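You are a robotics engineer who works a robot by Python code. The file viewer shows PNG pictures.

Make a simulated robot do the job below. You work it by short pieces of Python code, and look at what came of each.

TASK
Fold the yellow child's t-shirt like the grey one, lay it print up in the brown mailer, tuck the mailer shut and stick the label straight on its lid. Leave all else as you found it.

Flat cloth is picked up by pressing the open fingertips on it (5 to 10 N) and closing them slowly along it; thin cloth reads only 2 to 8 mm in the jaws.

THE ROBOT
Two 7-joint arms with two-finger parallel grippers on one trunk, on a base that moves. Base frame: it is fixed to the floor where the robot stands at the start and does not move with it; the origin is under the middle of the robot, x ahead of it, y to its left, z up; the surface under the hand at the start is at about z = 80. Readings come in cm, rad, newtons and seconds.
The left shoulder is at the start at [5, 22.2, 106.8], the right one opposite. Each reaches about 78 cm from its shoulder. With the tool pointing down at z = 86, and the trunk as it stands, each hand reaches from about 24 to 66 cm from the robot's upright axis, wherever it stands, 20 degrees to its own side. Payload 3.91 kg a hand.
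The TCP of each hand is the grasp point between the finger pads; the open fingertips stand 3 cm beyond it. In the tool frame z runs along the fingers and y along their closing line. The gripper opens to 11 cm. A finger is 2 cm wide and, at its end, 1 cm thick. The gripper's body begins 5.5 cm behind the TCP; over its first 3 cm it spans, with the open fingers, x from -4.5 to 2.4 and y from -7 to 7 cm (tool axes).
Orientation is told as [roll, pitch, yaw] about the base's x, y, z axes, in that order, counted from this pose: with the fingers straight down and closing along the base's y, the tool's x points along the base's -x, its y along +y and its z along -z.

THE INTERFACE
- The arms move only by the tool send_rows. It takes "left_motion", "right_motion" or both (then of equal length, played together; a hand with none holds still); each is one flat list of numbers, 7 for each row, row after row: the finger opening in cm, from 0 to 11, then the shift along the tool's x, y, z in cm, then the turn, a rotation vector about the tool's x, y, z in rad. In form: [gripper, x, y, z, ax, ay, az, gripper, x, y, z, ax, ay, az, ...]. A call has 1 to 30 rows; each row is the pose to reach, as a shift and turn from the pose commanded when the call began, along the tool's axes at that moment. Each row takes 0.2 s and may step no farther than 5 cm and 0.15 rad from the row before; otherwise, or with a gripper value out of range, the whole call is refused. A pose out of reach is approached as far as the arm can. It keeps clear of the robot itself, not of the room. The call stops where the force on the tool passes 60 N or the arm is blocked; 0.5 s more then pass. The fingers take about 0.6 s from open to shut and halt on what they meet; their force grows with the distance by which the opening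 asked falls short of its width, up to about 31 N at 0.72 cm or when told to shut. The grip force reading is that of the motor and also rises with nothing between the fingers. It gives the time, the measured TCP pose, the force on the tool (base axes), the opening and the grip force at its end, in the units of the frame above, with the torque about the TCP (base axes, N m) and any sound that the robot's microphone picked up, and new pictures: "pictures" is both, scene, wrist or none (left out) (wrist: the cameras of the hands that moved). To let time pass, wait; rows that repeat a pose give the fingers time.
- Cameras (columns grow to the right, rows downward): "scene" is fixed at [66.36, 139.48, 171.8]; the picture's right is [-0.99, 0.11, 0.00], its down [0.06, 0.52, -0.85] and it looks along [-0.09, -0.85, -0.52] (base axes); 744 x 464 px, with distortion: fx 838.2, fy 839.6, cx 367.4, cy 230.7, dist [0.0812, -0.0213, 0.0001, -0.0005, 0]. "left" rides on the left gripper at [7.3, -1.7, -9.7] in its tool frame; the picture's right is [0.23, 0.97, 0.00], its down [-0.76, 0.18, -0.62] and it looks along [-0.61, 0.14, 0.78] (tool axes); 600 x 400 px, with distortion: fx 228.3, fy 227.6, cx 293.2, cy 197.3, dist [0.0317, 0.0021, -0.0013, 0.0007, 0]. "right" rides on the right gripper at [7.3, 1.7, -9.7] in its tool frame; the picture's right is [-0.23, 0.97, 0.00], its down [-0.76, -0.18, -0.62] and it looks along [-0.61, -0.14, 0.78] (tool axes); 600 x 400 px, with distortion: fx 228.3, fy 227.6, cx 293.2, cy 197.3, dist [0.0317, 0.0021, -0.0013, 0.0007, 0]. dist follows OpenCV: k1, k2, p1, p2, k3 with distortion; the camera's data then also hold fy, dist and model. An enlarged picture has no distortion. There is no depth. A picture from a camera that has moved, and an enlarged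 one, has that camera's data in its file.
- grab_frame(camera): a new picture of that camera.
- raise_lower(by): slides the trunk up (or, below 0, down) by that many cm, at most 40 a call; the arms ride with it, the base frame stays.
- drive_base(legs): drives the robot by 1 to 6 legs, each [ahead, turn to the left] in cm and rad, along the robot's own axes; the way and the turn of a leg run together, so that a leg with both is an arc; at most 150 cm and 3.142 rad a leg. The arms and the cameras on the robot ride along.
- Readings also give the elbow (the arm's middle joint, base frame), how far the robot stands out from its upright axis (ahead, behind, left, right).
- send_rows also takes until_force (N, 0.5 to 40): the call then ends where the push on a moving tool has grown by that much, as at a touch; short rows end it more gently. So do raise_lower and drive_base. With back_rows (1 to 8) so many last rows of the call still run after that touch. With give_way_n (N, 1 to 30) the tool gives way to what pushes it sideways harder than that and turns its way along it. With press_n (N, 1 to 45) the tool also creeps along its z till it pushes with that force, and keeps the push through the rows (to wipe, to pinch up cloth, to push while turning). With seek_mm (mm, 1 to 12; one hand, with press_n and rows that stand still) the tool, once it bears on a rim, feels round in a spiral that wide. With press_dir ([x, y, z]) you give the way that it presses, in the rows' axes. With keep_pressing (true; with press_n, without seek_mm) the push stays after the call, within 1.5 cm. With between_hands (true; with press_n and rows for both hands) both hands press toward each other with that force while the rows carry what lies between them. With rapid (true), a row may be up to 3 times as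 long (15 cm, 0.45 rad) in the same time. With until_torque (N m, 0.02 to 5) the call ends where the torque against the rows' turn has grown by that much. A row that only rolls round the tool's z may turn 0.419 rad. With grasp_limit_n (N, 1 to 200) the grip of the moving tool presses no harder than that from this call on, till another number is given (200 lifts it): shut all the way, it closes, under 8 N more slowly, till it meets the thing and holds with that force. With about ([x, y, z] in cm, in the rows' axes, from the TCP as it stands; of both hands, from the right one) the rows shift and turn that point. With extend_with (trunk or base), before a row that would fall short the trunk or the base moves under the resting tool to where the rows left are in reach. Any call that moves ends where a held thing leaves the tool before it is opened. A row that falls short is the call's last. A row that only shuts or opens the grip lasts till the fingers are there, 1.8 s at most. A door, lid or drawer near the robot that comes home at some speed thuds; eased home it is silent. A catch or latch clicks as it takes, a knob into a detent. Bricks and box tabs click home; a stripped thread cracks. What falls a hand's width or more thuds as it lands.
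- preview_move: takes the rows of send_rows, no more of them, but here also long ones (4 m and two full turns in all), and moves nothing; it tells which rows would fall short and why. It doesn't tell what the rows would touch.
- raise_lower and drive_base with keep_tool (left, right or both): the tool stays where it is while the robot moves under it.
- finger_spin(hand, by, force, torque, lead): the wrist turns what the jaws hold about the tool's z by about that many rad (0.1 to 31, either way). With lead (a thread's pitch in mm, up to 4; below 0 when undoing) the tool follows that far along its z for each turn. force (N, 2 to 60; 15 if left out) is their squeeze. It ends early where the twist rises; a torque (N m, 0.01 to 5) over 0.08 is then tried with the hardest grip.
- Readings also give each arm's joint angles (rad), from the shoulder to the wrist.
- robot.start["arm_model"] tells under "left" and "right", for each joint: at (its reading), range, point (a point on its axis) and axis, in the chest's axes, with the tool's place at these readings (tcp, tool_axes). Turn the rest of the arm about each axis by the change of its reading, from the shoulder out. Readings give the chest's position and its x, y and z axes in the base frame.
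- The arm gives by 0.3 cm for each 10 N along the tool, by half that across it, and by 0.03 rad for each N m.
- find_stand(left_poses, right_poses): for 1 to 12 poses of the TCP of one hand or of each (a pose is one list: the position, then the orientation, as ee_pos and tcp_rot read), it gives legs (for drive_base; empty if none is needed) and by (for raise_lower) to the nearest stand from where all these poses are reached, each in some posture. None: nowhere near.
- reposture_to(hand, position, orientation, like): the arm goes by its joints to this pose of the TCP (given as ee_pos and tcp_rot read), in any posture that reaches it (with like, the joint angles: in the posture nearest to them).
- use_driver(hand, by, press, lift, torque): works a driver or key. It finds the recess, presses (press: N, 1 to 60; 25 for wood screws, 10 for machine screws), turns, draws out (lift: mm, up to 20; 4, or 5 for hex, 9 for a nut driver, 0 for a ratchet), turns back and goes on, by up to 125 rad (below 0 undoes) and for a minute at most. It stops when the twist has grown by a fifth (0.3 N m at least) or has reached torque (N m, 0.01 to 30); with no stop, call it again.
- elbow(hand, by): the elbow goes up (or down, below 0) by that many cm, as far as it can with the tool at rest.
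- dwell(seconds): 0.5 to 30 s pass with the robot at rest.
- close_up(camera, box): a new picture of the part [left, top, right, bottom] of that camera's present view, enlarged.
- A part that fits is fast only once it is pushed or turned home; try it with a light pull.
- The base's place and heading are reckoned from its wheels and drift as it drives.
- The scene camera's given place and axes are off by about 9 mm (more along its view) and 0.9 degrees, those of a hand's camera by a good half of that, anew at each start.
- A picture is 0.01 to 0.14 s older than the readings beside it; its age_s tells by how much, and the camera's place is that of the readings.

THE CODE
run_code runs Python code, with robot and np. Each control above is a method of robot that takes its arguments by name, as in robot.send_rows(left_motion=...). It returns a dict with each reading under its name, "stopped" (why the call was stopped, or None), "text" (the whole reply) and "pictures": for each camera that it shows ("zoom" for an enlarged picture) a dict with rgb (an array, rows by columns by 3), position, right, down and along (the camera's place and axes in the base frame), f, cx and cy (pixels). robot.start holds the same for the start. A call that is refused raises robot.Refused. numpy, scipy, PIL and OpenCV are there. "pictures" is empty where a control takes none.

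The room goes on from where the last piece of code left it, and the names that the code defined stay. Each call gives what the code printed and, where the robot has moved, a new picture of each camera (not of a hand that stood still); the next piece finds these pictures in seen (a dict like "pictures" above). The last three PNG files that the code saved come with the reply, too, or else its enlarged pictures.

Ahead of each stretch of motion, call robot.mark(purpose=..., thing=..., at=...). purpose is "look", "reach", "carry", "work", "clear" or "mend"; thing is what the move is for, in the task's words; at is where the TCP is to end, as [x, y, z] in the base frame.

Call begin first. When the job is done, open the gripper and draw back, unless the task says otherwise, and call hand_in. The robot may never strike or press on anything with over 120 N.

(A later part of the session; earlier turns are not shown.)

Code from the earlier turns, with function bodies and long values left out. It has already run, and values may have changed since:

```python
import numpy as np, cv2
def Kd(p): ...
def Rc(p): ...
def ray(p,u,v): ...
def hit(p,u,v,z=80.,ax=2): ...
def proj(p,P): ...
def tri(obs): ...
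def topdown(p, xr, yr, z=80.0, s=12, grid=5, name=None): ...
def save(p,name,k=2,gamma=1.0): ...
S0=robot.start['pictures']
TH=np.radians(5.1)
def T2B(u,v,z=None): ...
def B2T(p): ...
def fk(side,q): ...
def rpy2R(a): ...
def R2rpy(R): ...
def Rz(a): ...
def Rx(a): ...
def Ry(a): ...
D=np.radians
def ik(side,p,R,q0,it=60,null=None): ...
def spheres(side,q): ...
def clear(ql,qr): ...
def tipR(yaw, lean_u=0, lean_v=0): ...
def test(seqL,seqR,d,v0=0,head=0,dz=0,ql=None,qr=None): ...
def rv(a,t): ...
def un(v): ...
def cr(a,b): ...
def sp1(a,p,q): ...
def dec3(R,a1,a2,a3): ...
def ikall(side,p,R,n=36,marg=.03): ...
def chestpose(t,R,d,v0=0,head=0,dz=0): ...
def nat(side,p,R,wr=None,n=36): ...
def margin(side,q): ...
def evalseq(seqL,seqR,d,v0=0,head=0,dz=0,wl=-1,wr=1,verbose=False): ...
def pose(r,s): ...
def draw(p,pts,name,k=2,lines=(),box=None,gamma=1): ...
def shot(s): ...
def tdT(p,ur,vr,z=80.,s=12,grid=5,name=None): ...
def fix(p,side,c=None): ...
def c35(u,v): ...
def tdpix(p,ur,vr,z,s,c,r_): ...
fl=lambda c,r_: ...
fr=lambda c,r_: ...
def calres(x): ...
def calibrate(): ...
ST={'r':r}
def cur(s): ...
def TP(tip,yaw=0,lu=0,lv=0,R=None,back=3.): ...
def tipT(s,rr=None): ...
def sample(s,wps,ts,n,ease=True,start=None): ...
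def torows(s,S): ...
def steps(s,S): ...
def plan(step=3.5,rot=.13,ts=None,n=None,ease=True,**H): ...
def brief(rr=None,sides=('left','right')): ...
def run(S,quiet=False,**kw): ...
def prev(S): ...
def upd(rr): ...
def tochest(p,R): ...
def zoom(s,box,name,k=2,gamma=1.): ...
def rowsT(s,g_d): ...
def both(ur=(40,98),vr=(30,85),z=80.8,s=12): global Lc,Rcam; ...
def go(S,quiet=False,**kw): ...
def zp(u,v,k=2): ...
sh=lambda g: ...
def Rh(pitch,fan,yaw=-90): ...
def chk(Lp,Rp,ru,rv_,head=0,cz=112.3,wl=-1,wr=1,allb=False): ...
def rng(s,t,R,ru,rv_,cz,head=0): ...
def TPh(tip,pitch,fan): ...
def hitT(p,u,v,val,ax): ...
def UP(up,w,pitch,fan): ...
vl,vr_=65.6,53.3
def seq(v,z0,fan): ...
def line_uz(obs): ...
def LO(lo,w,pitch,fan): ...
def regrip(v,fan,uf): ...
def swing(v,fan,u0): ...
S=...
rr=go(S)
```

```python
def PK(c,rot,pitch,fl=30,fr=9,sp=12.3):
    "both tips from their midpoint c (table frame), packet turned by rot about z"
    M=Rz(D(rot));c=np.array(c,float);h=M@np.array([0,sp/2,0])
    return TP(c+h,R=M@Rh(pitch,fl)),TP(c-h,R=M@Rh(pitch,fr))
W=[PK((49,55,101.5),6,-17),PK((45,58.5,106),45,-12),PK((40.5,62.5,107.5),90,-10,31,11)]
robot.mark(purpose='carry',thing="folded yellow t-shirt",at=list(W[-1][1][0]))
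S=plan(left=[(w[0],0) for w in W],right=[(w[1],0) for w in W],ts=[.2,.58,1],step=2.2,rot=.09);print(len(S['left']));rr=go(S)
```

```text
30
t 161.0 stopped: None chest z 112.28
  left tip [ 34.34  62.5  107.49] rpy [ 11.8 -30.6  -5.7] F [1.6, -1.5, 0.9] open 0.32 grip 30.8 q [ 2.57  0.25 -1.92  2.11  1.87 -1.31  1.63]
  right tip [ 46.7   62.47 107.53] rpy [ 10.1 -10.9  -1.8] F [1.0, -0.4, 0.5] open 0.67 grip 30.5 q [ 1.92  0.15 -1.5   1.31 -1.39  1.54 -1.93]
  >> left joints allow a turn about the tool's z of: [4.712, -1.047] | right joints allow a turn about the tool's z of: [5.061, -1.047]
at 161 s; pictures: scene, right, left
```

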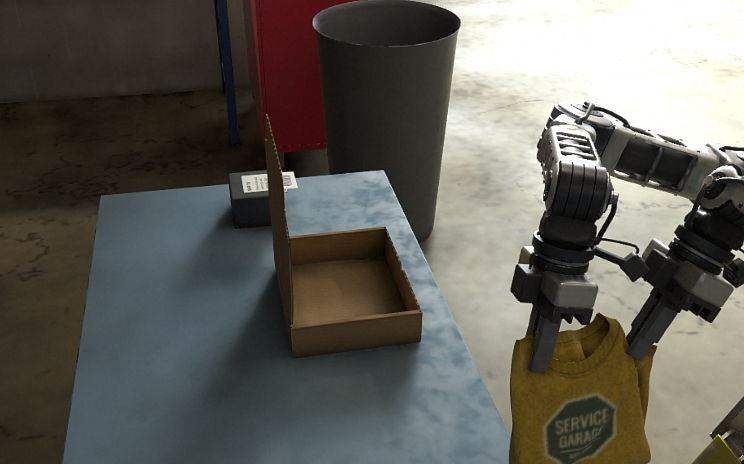

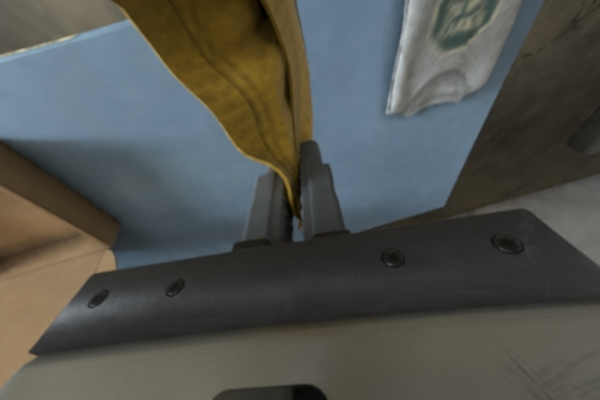

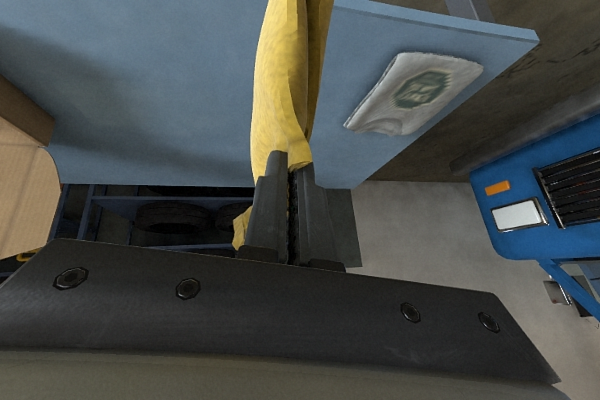

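```python
_=zoom('scene',(470,290,720,464),'z1.png',1.6,.7)
ZS1=zoom('scene',(250,215,450,365),'z2.png',2,.6)
ZS2=zoom('scene',(210,100,330,250),'z3.png',2,.6)
print('bin foot',B2T(hit(S0['scene'],420,243,0)).round(0))
```

```text
bin foot [   5. -130.    0.]
at 161 s; pictures: z1.png, z2.png, z3.png
```

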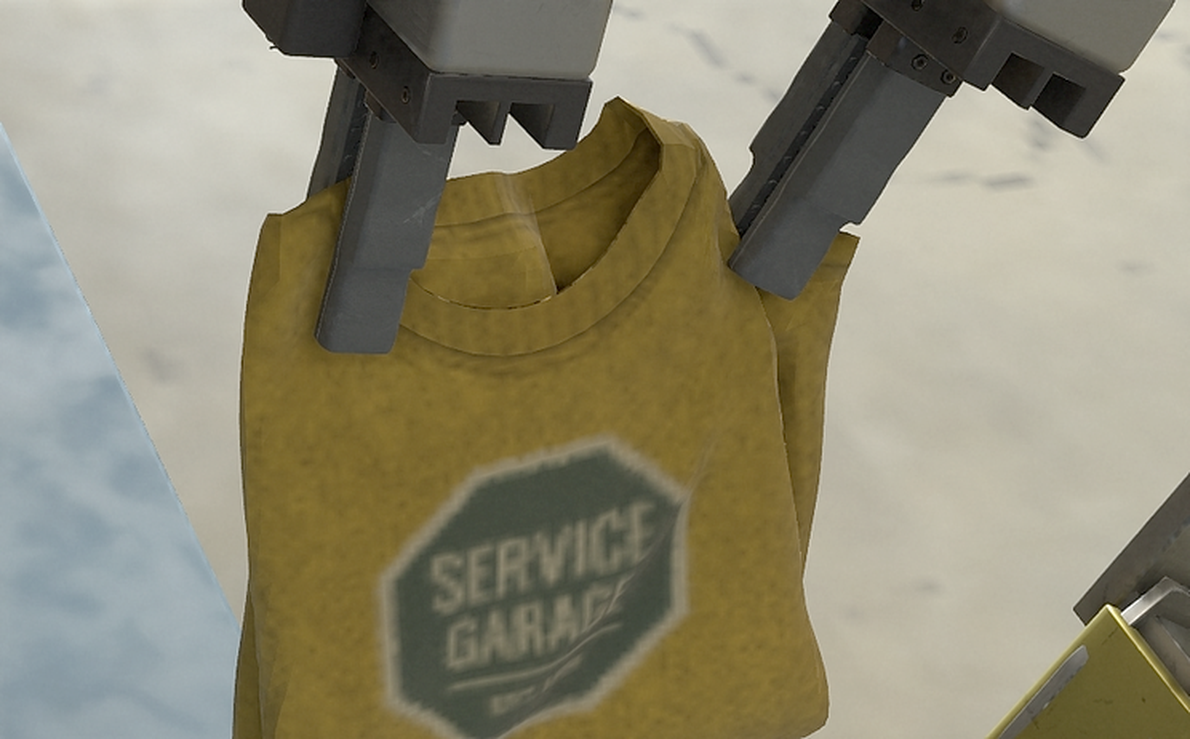

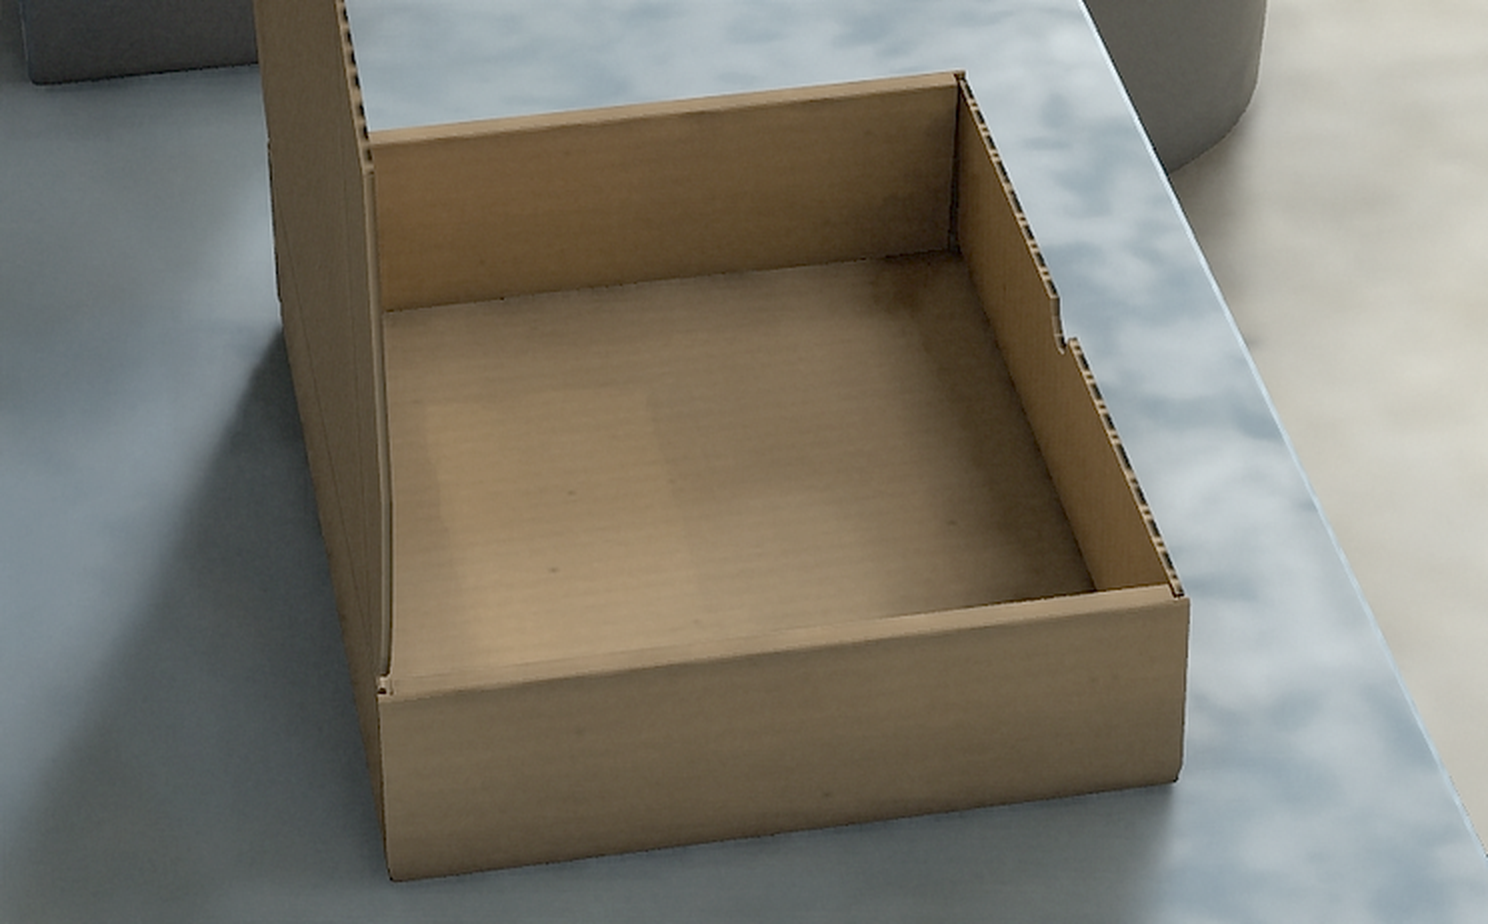

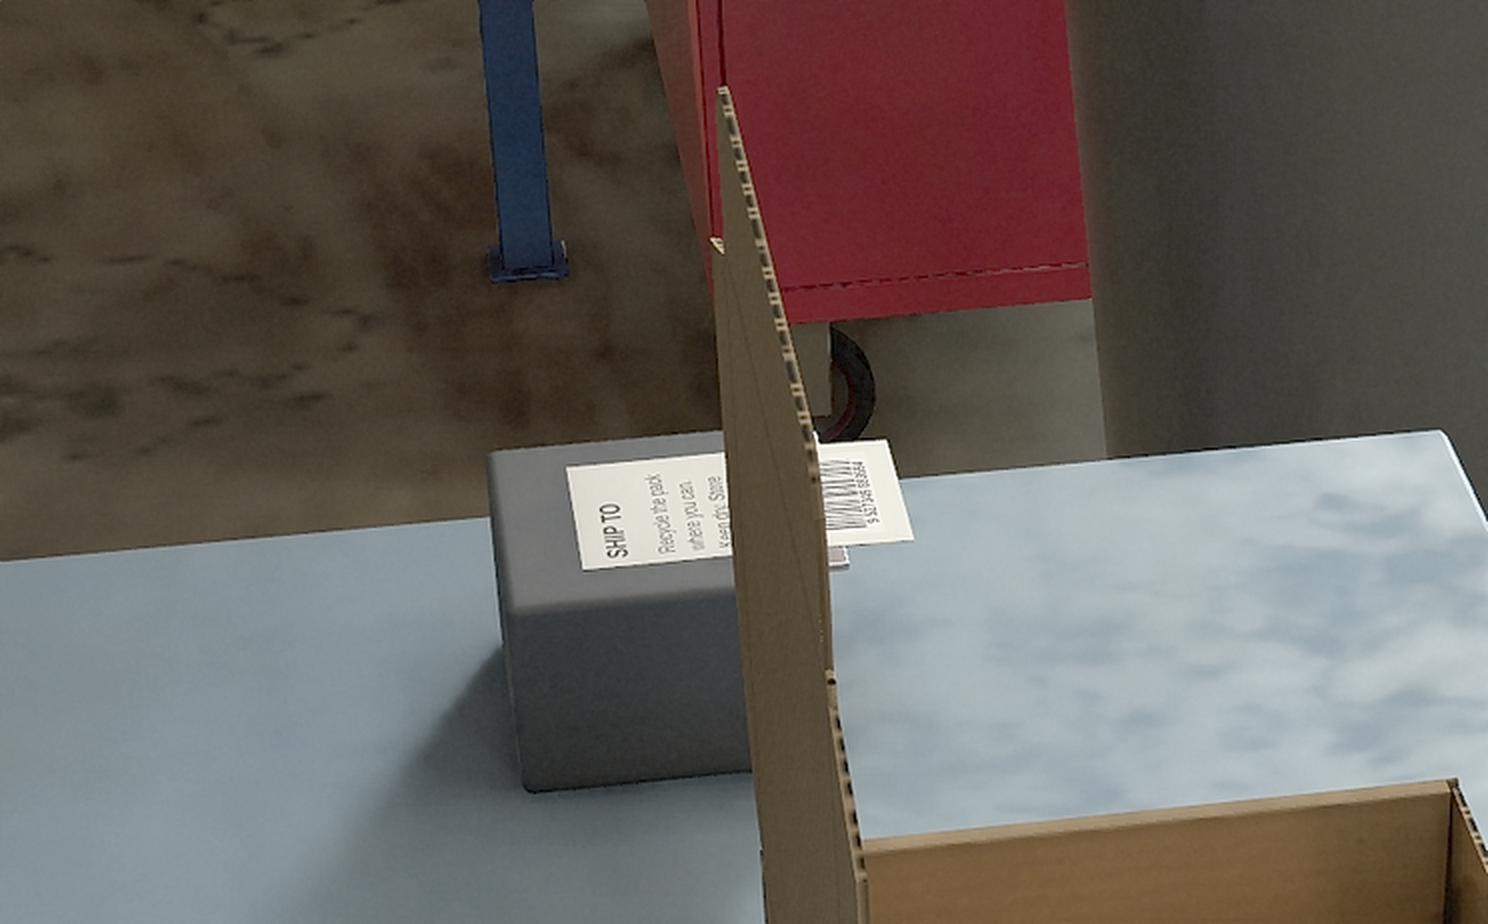

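```python
FLb=hitT(ZS1,*zp(1177,781),80.1,2);BLb=hitT(ZS1,*zp(391,881),80.1,2);print('FL',FLb.round(2),'BL',BLb.round(2))
FLt=hitT(ZS1,*zp(1189,599),FLb[1],1);BLt=hitT(ZS1,*zp(379,695),BLb[1],1);print('tops',FLt.round(2),BLt.round(2))
H=(FLt[2]+BLt[2])/2
print('FR top',hitT(ZS1,*zp(964,72),H,2).round(2),'FR floor',hitT(ZS1,*zp(957,251),80.4,2).round(2),'left wall inner top',hitT(ZS1,*zp(1165,585),H,2).round(2),'right wall inner top',hitT(ZS1,*zp(955,85),H,2).round(2))
print('notch',hitT(ZS1,*zp(1055,297),H,2).round(2),hitT(ZS1,*zp(1072,340),H,2).round(2))
print('lid TL',hitT(ZS2,*zp(831,678),BLb[1]-.3,1).round(2),'hinge L',hitT(ZS1,*zp(384,680),BLb[1]-.3,1).round(2))
vR=hitT(ZS1,*zp(964,72),H,2)[1]
print('lid TR',hitT(ZS2,*zp(714,239),vR+.3,1).round(2),'flap TR',hitT(ZS2,*zp(722,88),vR+3,1).round(2),'flap TL',hitT(ZS2,*zp(815,450),BLb[1]-3,1).round(2))
SCa=shot('scene')
draw(SCa,[cur(s)[0]+cur(s)[1]@np.array([x,y,3]) for s in('left','right') for x in(-1,1) for y in (1.3,)],'z1.png',5,box=(500,300,680,400),gamma=.7)
```

```text
FL [47.27 23.58 80.1 ] BL [69.32 23.54 80.1 ]
tops [47.15 23.58 86.41] [69.34 23.54 86.49]
FR top [47.21 -4.73 86.45] FR floor [47.62 -3.63 80.4 ] left wall inner top [47.65 22.88 86.45] right wall inner top [47.66 -4.01 86.45]
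notch [47.34  8.43 86.45] [47.37 10.75 86.45]
lid TL [ 69.26  23.24 108.54] hinge L [69.16 23.24 86.73]
lid TR [ 69.56  -4.43 107.58] flap TR [ 69.22  -1.73 113.43] flap TL [ 69.09  20.54 113.4 ]
at 161 s; pictures: z1.png
```

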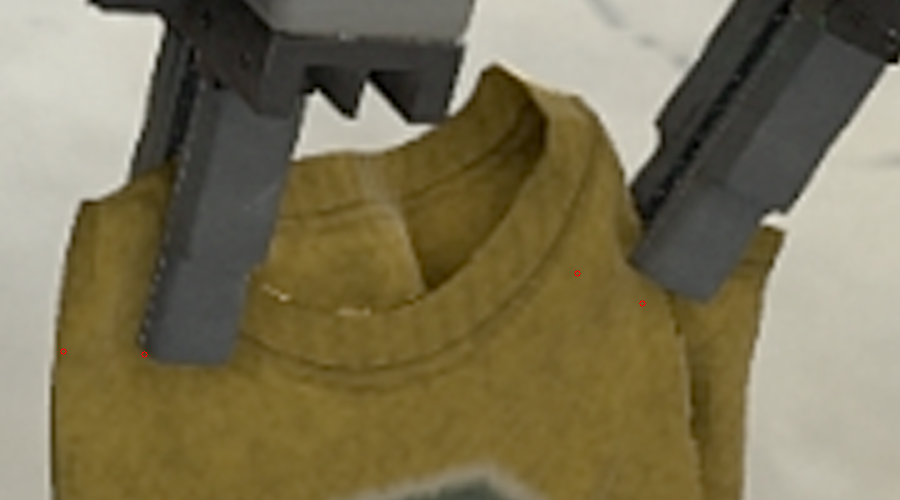

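```python
robot.mark(purpose='carry',thing="folded yellow t-shirt to the brown mailer",at=list(T2B(61.5,13.6,110.5)))
a=D(80)
rr=robot.drive_base(legs=[[0,-a],[43,0],[8*a,a]]);upd(rr);print(rr['robot x, y, heading'],B2T(rr['chest position']),np.degrees(np.arctan2(rr['chest axes'][0][1],rr['chest axes'][0][0])-TH))
```

```text
t 170.9 stopped: None chest z 112.28
  left tip [ 51.99  15.06 107.47] rpy [ 11.8 -30.6  -5.1] F [2.4, -1.7, 1.9] open 0.32 grip 31.0 q [ 2.56  0.25 -1.92  2.11  1.87 -1.32  1.63]
  right tip [ 64.36  15.09 107.56] rpy [ 10.2 -10.7  -1.2] F [-1.8, -0.5, 0.7] open 0.67 grip 31.4 q [ 1.91  0.15 -1.5   1.31 -1.39  1.54 -1.94]
[14.4, 11.16, 0.102] [ 15.31209997  10.02854399 112.28      ] 0.8004419379930114
at 171 s; pictures: scene, right, left
```

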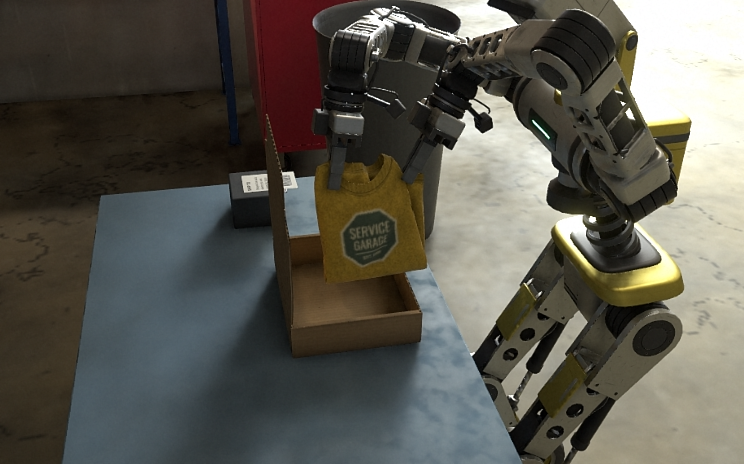

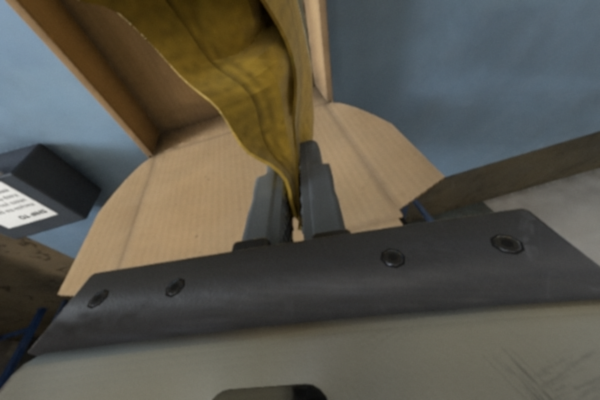

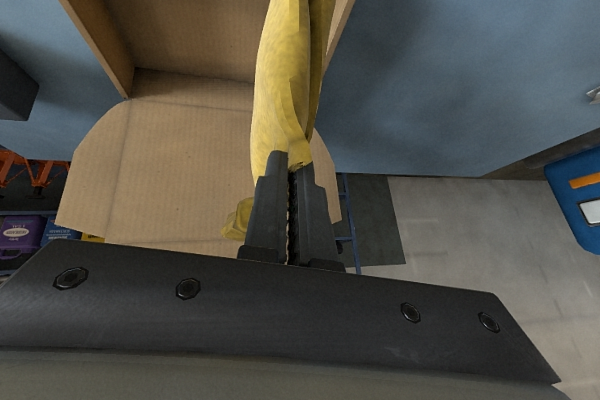

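```python
LB=shot('left');RB=shot('right');SB=shot('scene');rB=ST['r']
def front(p,u,vr,zr,s=14,grid=5):
    H=int((zr[1]-zr[0])*s);W=int((vr[1]-vr[0])*s)
    Z=zr[1]-(np.arange(H)+.5)/s;V=vr[1]-(np.arange(W)+.5)/s;ZZ,VV=np.meshgrid(Z,V,indexing='ij')
    P=np.stack([np.full(ZZ.size,u),VV.ravel(),ZZ.ravel()],1)@Rz(TH).T
    uv=proj(p,P).astype(np.float32);im=cv2.remap(np.ascontiguousarray(p['rgb']),uv[:,0].reshape(H,W),uv[:,1].reshape(H,W),cv2.INTER_CUBIC);ov=im.copy()
    for z in np.arange(np.ceil(zr[0]/grid)*grid,zr[1],grid): r_=int((zr[1]-z)*s);cv2.line(ov,(0,r_),(W,r_),(255,255,255),1)
    for v in np.arange(np.ceil(vr[0]/grid)*grid,vr[1],grid): c=int((vr[1]-v)*s);cv2.line(ov,(c,0),(c,H),(255,255,255),1)
    im=cv2.addWeighted(ov,.25,im,.75,0)
    for z in np.arange(np.ceil(zr[0]/grid)*grid,zr[1],grid): cv2.putText(im,f'{z:g}',(2,int((zr[1]-z)*s)-2),0,.45,(255,80,80),1)
    for v in np.arange(np.ceil(vr[0]/grid)*grid,vr[1],grid): cv2.putText(im,f'{v:g}',(int((vr[1]-v)*s)+2,12),0,.45,(80,255,80),1)
    return im
ZL=zoom('left',(30,0,400,246),'z1.png',2.4,.8);ZR=zoom('right',(40,20,480,313),'z2.png',2.2,.8)
ZS=zoom('scene',(270,140,450,300),'z3.png',2,.7)
```

```text
at 171 s; pictures: z1.png, z2.png, z3.png
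```

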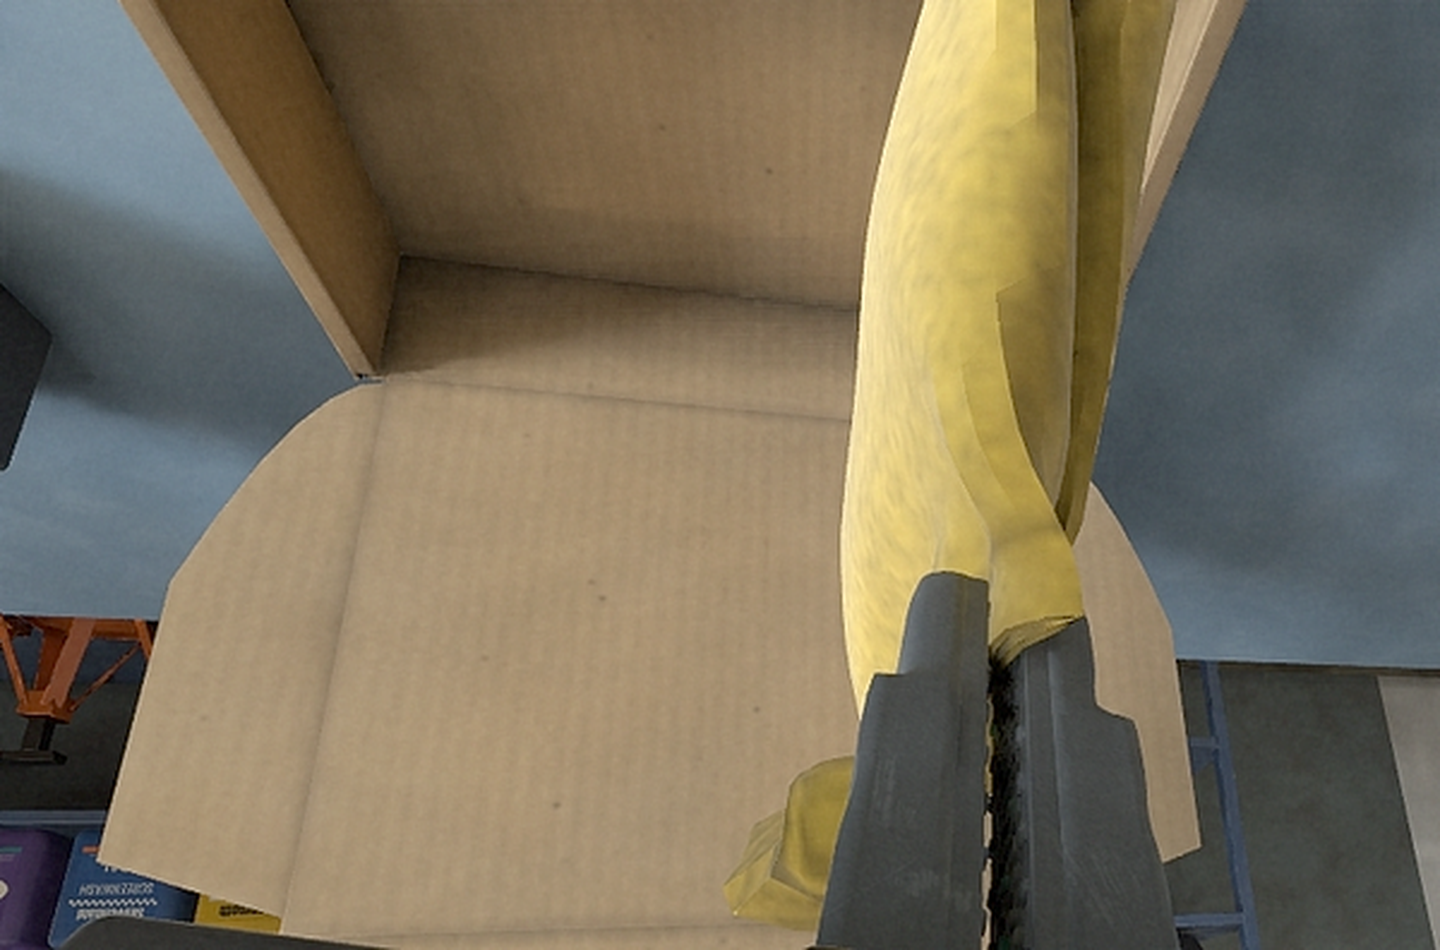

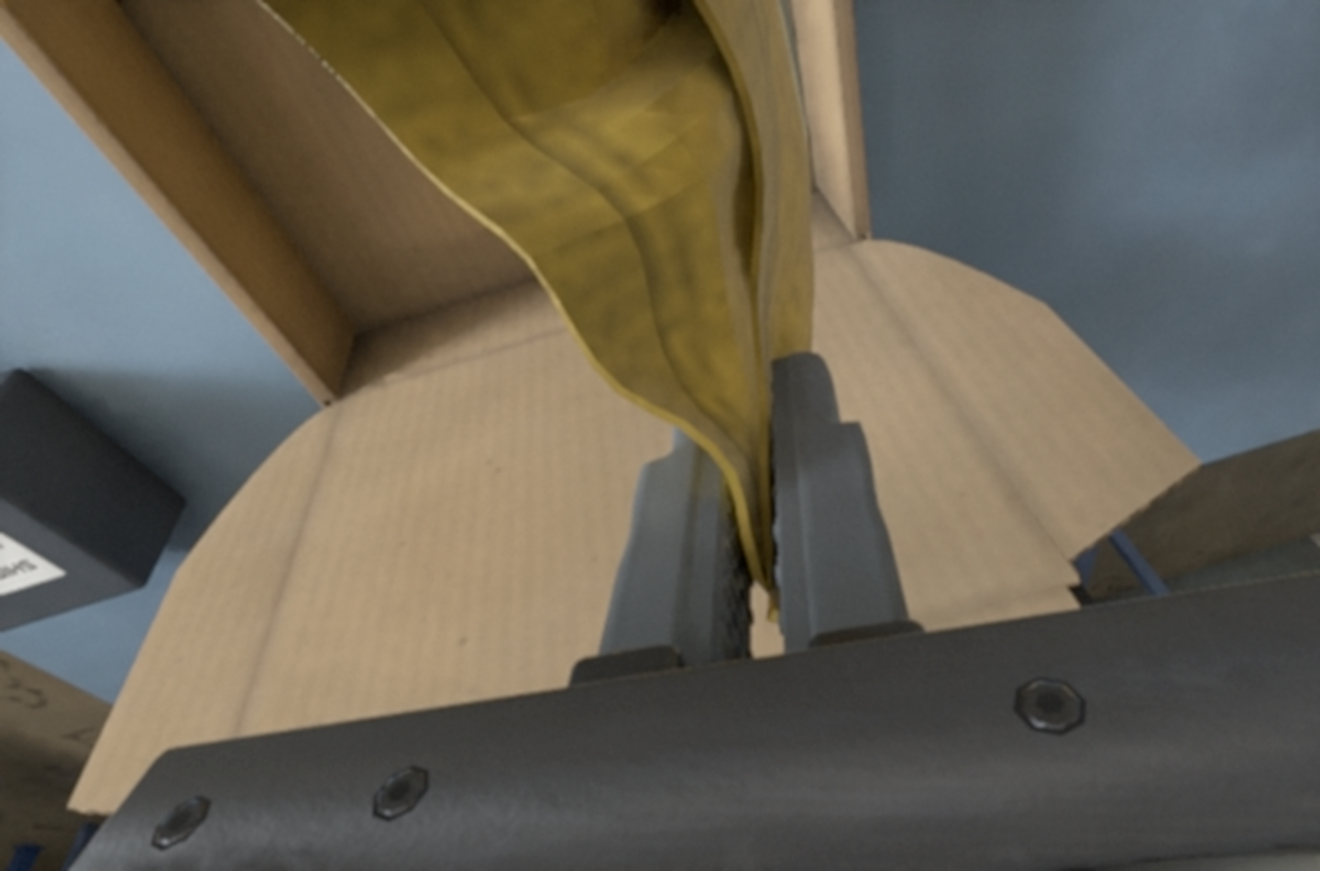

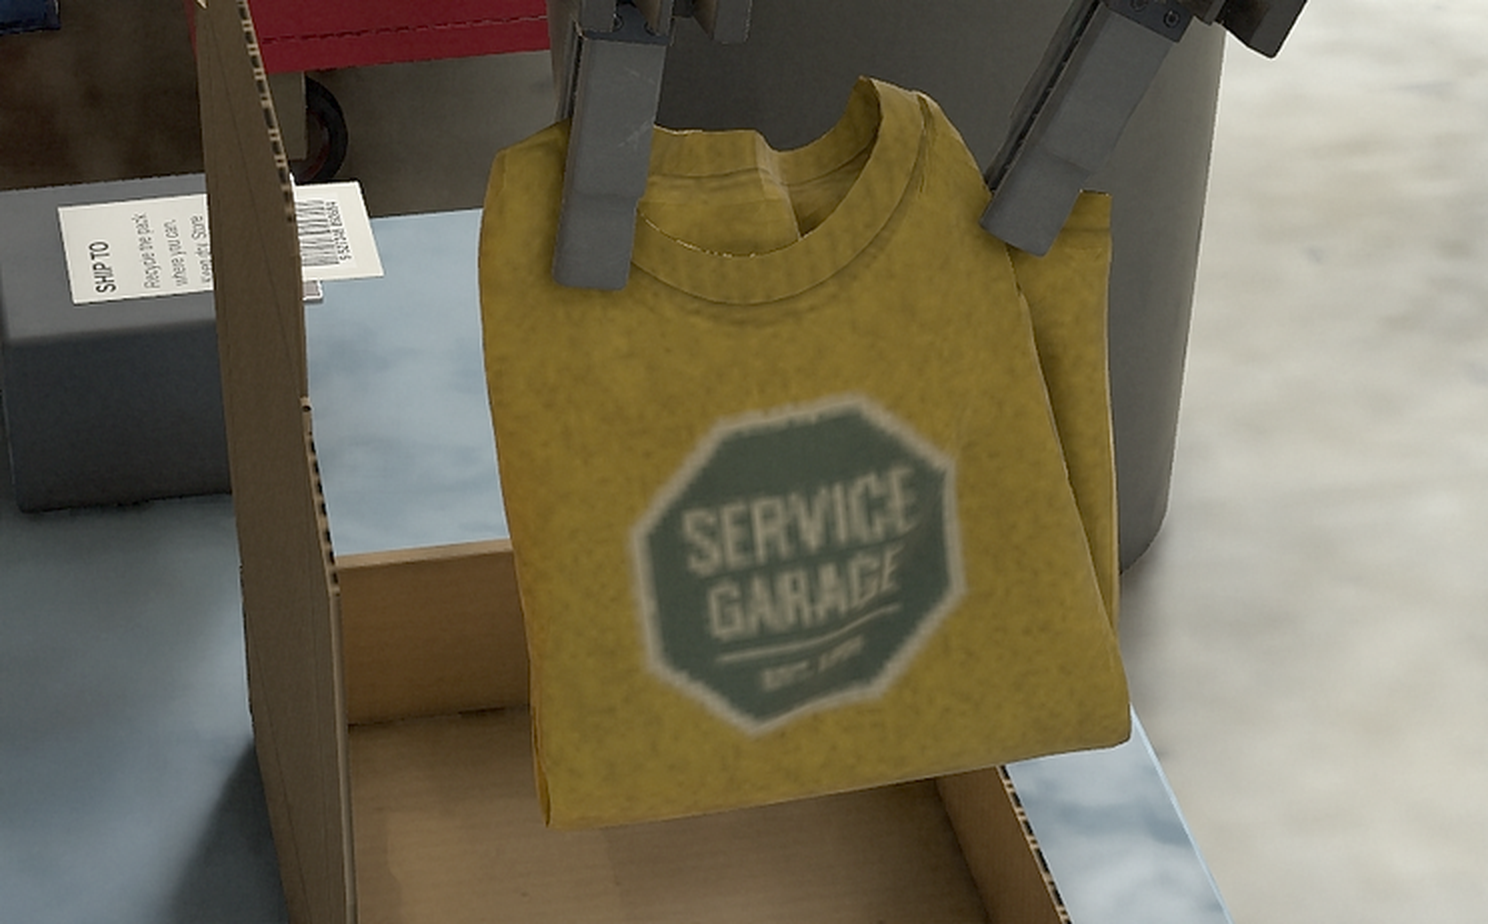

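```python
fl_=fix(ZL,'left');fr_=fix(ZR,'right')
for n,a,b in [('back-right floor',(402,256),(355,336)),('hinge R outer',(358,378),(324,404)),('wing R kink',(172,582),(176,574)),('wing R top',(99,860),(68,808)),('wing L kink',(1170,628),(1045,302)),('wing L top',(1200,847),(1200,463)),('spot',(556,805),(463,640)),('spot2',(602,598),(496,468))]:
    X,e=tri([(fl_,*zp(*a,2.4)),(fr_,*zp(*b,2.2))]);print(n,B2T(X).round(2),np.round(e,2))
print('floor corner by plane',hitT(fl_,*zp(402,256,2.4),80.4,2).round(2),hitT(fr_,*zp(355,336,2.2),80.4,2).round(2),hitT(fr_,*zp(815,190,2.2),80.4,2).round(2))
print('top corners by plane',hitT(fl_,*zp(358,378,2.4),86.45,2).round(2),hitT(fr_,*zp(324,404,2.2),86.45,2).round(2),hitT(fr_,*zp(872,238,2.2),86.45,2).round(2))
print('wall edges',hitT(fl_,*zp(120,0,2.4),86.45,2).round(2),hitT(fl_,*zp(1245,0,2.4),86.45,2).round(2),hitT(fr_,*zp(0,45,2.2),86.45,2).round(2),hitT(fr_,*zp(853,0,2.2),86.45,2).round(2))
for s,uv in(('right',(592,288)),('left',(1012,243))):
    p,R=cur(s);t=B2T(p+R@np.array([0,1.1,3]));print(s,t.round(2),'scene says',hitT(ZS,*zp(*uv),t[1],1).round(2))
for n,uv in [('bottom far',(550,826)),('bottom near',(1131,742)),('far side',(480,260)),('near side top',(1111,195))]: print(n,hitT(ZS,*zp(*uv),16.5,1).round(1))
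```

```text
back-right floor [72.59 -4.58 80.45] [0.2 0.2]
hinge R outer [72.58 -5.13 86.77] [0.08 0.08]
wing R kink [72.79 -9.65 96.08] [0.19 0.19]
wing R top [ 72.75  -9.54 106.02] [0.17 0.17]
wing L kink [73.03 28.07 95.83] [0.08 0.08]
wing L top [ 73.25  28.19 105.78] [0.06 0.06]
spot [ 72.95   3.54 104.06] [0.06 0.06]
spot2 [72.72  4.45 95.85] [0.07 0.07]
floor corner by plane [72.55 -4.39 80.4 ] [72.66 -4.84 80.4 ] [72.69 22.55 80.4 ]
top corners by plane [72.92 -5.24 86.45] [72.78 -5.42 86.45] [73.17 23.83 86.45]
wall edges [59.32 -5.19 86.45] [54.12 23.79 86.45] [56.75 -5.6  86.45] [63.14 23.93 86.45]
right [ 64.34  16.17 107.75] scene says [ 60.57  16.17 107.29]
left [ 51.97  16.14 107.67] scene says [ 48.6   16.14 107.43]
bottom far [62.3 16.5 89.6]
bottom near [44.6 16.5 90.2]
far side [ 63.7  16.5 108.7]
near side top [ 45.9  16.5 108.9]
at 171 s; pictures: none, as the robot has not moved
```

```python
def boxpts(x,y,z,d=.4):
    g=[np.linspace(a,b,max(2,int(np.ceil((b-a)/d))+1)) for a,b in(x,y,z)];P=np.stack(np.meshgrid(*g,indexing='ij'),-1).reshape(-1,3)
    m=np.zeros(len(P),bool)
    for i,(a,b) in enumerate((x,y,z)): m|=(abs(P[:,i]-a)<1e-6)|(abs(P[:,i]-b)<1e-6)
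    return P[m]
def handparts(s,w):
    F=[]
    for sg in(1,-1):
        for t,zz in((1.0,(.6,3)),(1.7,(-5.5,.6))): P=boxpts((-1,1),(w/2,w/2+t),zz);P[:,1]*=sg;F.append(P)
    cy=-1.7 if s=='left' else 1.7
    return {'fingers':np.vstack(F),'body':np.vstack([boxpts((-2.4,2.4),(-7,7),(-7.5,-5.5),.6),boxpts((-4.5,2.4),(-6,6),(-10,-5.5),.6),boxpts((-3.8,3.8),(-3.8,3.8),(-23,-10),1.)]),'cam':boxpts((6,9.8),(cy-2,cy+2),(-13,-8.6),.6)}
def sdbox(P,lo,hi):
    c=(np.array(lo)+hi)/2;h=(np.array(hi)-lo)/2;q=abs(P-c)-h;return np.linalg.norm(np.maximum(q,0),axis=1)+np.minimum(q.max(1),0)
BX=dict(u0=50.85,u1=72.95,v0=-5.2,v1=23.5,H=86.45)
def walls(lid=True):
    b=BX;W={'front':((b['u0'],b['v0'],80),(b['u0']+.35,b['v1'],b['H'])),'right':((b['u0'],b['v0'],80),(b['u1'],b['v0']+.8,b['H'])),'left':((b['u0'],b['v1']-.8,80),(b['u1'],b['v1'],b['H'])),'table':((42.5,-38,77.8),(108,106,80.1))}
    W['back']=((b['u1']-.35,b['v0']-(4.5 if lid else 0),80),(b['u1'],b['v1']+(4.5 if lid else 0),113.5 if lid else b['H']));return W
def hcheck(S,W=None,skip=()):
    W=walls() if W is None else W
    for s in S:
        best={}
        for i,(p,R,g) in enumerate(S[s]):
            for n,P in handparts(s,max(g,.5)).items():
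                Q=(P@R.T+p)@Rz(TH)
                for wn,(lo,hi) in W.items():
                    d=sdbox(Q,lo,hi).min()
                    if d<best.get((n,wn),(9e9,))[0]: best[(n,wn)]=(round(float(d),1),i)
        print(s,sorted([(v,k) for k,v in best.items() if v[0]<3]))
def PB(u,v,z,pitch,fl,fr,dz=0):
    A,B=PK((u,v,z),90,pitch,fl,fr);return (A[0]+[0,0,-dz],A[1]),(B[0]+[0,0,dz],B[1])
W=[PB(61.4,16.3,103.5,-10,33,13,.4),PB(61.4,16.2,98.3,-12,31,12,.4),PB(61.4,11,95.5,-24,29,10,.3),PB(61.4,6,90.3,-33,25,7,.15),PB(61.4,3.4,84.8,-36,21,4,0)]
SL=plan(left=[(w[0],0) for w in W],right=[(w[1],0) for w in W],step=1.7,rot=.08);print(len(SL['left']));hcheck(SL);prev(SL)
```

```text
30
left [((1.0, 29), ('body', 'front')), ((1.0, 29), ('body', 'right')), ((1.5, 29), ('fingers', 'front'))]
right [((1.2, 29), ('body', 'back')), ((1.9, 29), ('body', 'right'))]
30 rows: every row is in reach
at 171 s; pictures: scene
```

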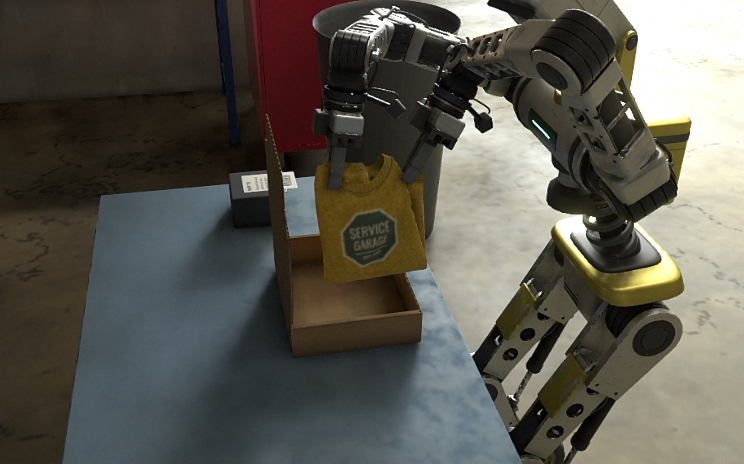

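```python
robot.mark(purpose='carry',thing="folded yellow t-shirt into the brown mailer",at=list(PB(61.4,3.4,84.8,-36,21,5)[1][0]))
W=[PB(61.0,16.0,106,-10,33,13,.35),PB(61.4,16.3,101,-10,33,13,.45)]
S=plan(left=[(w[0],0) for w in W],right=[(w[1],0) for w in W],ts=[.45,1],step=1.4);rr=go(S)
ZS=zoom('scene',(260,170,460,360),'z3.png',2,.7)
```

```text
t 173.4 stopped: None chest z 112.25
  left tip [ 55.26  16.29 100.55] rpy [ 11.6 -32.5  -6.2] F [2.3, -1.0, 1.3] open 0.32 grip 30.4 q [ 2.44  0.22 -2.09  2.17  1.6  -1.18  1.76]
  right tip [ 67.52  16.29 101.44] rpy [ 10.1 -12.9  -2.1] F [-0.3, -0.6, 2.0] open 0.67 grip 31.5 q [ 1.81  0.11 -1.57  1.25 -1.5   1.42 -1.95]
  >> left joints allow a turn about the tool's z of: [4.712, -1.222] | right joints allow a turn about the tool's z of: [5.411, -1.047]
at 174 s; pictures: scene, right, left, z3.png
```

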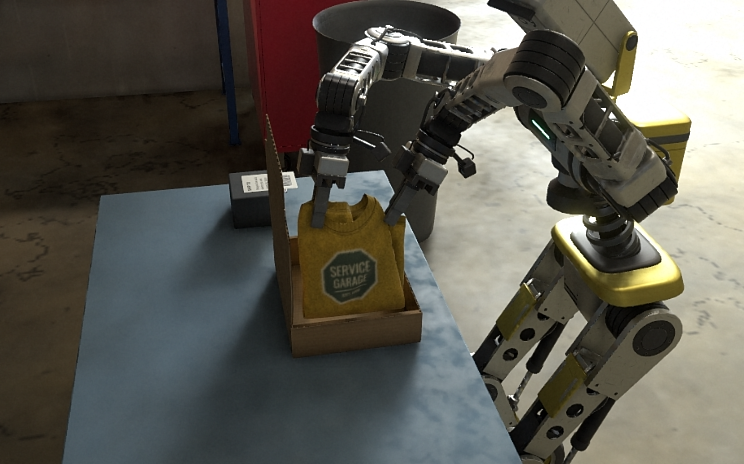

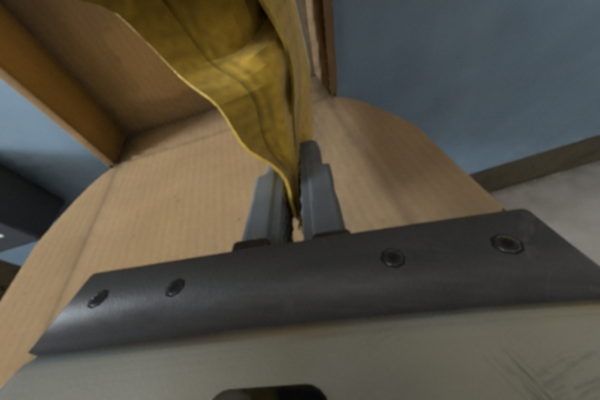

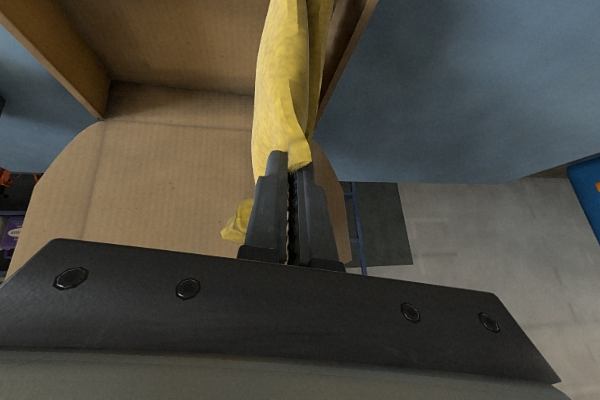

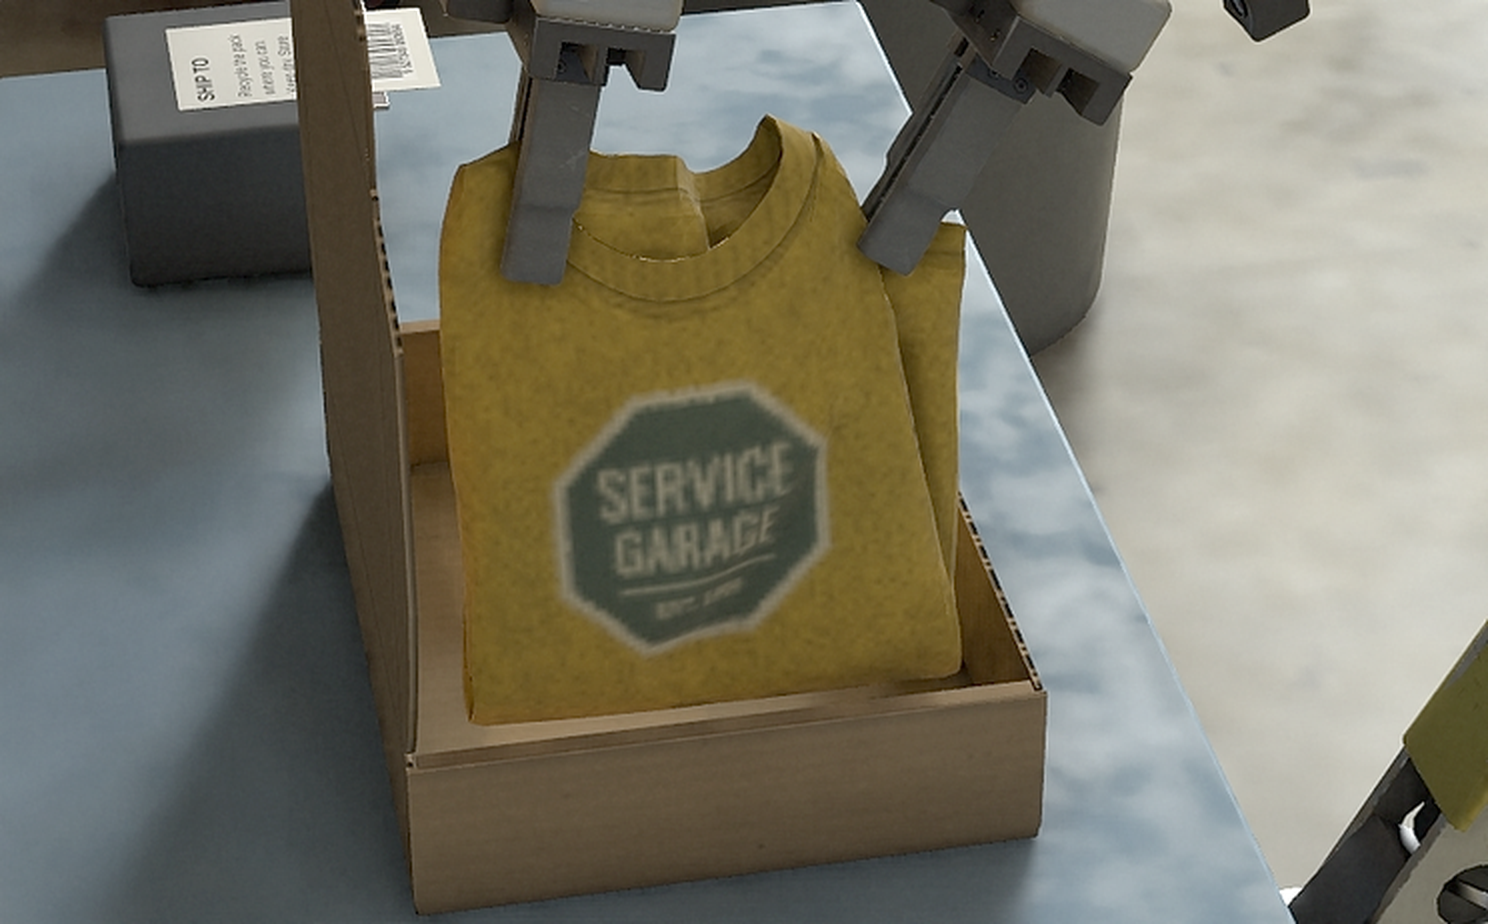

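```python
W=[PB(61.4,17.9,98.4,-13,31,12,.4),PB(61.4,11.8,95.6,-24,29,10,.3),PB(61.4,6.5,90.4,-33,25,7.5,.15),PB(61.4,3.7,84.8,-36,21,5,0)]
S=plan(left=[(w[0],0) for w in W],right=[(w[1],0) for w in W],ts=[.22,.5,.76,1],step=1.6,rot=.08);hcheck(S);rr=go(S)
ZS=zoom('scene',(260,170,460,360),'z3.png',2,.7)
```

```text
left [((0.8, 25), ('body', 'front')), ((0.8, 25), ('body', 'right')), ((1.5, 25), ('fingers', 'front'))]
right [((1.3, 24), ('body', 'back')), ((1.7, 25), ('body', 'right'))]
t 179.9 stopped: None chest z 112.2
  left tip [55.22  3.84 84.79] rpy [ 37.9 -16.8 -12.9] F [1.8, -1.1, 0.0] open 0.32 grip 30.8 q [ 1.52 -0.4  -1.91  1.23  1.28 -1.88  1.5 ]
  right tip [67.54  3.72 84.78] rpy [36.  -4.1 -3.1] F [-0.4, -0.4, 1.3] open 0.67 grip 31.3 q [ 1.31  0.67 -1.49  1.47 -1.35  0.96 -2.44]
  >> left joints allow a turn about the tool's z of: [4.363, -1.571] | right joints allow a turn about the tool's z of: [6.109, -0.524]
at 180 s; pictures: scene, right, left, z3.png
```

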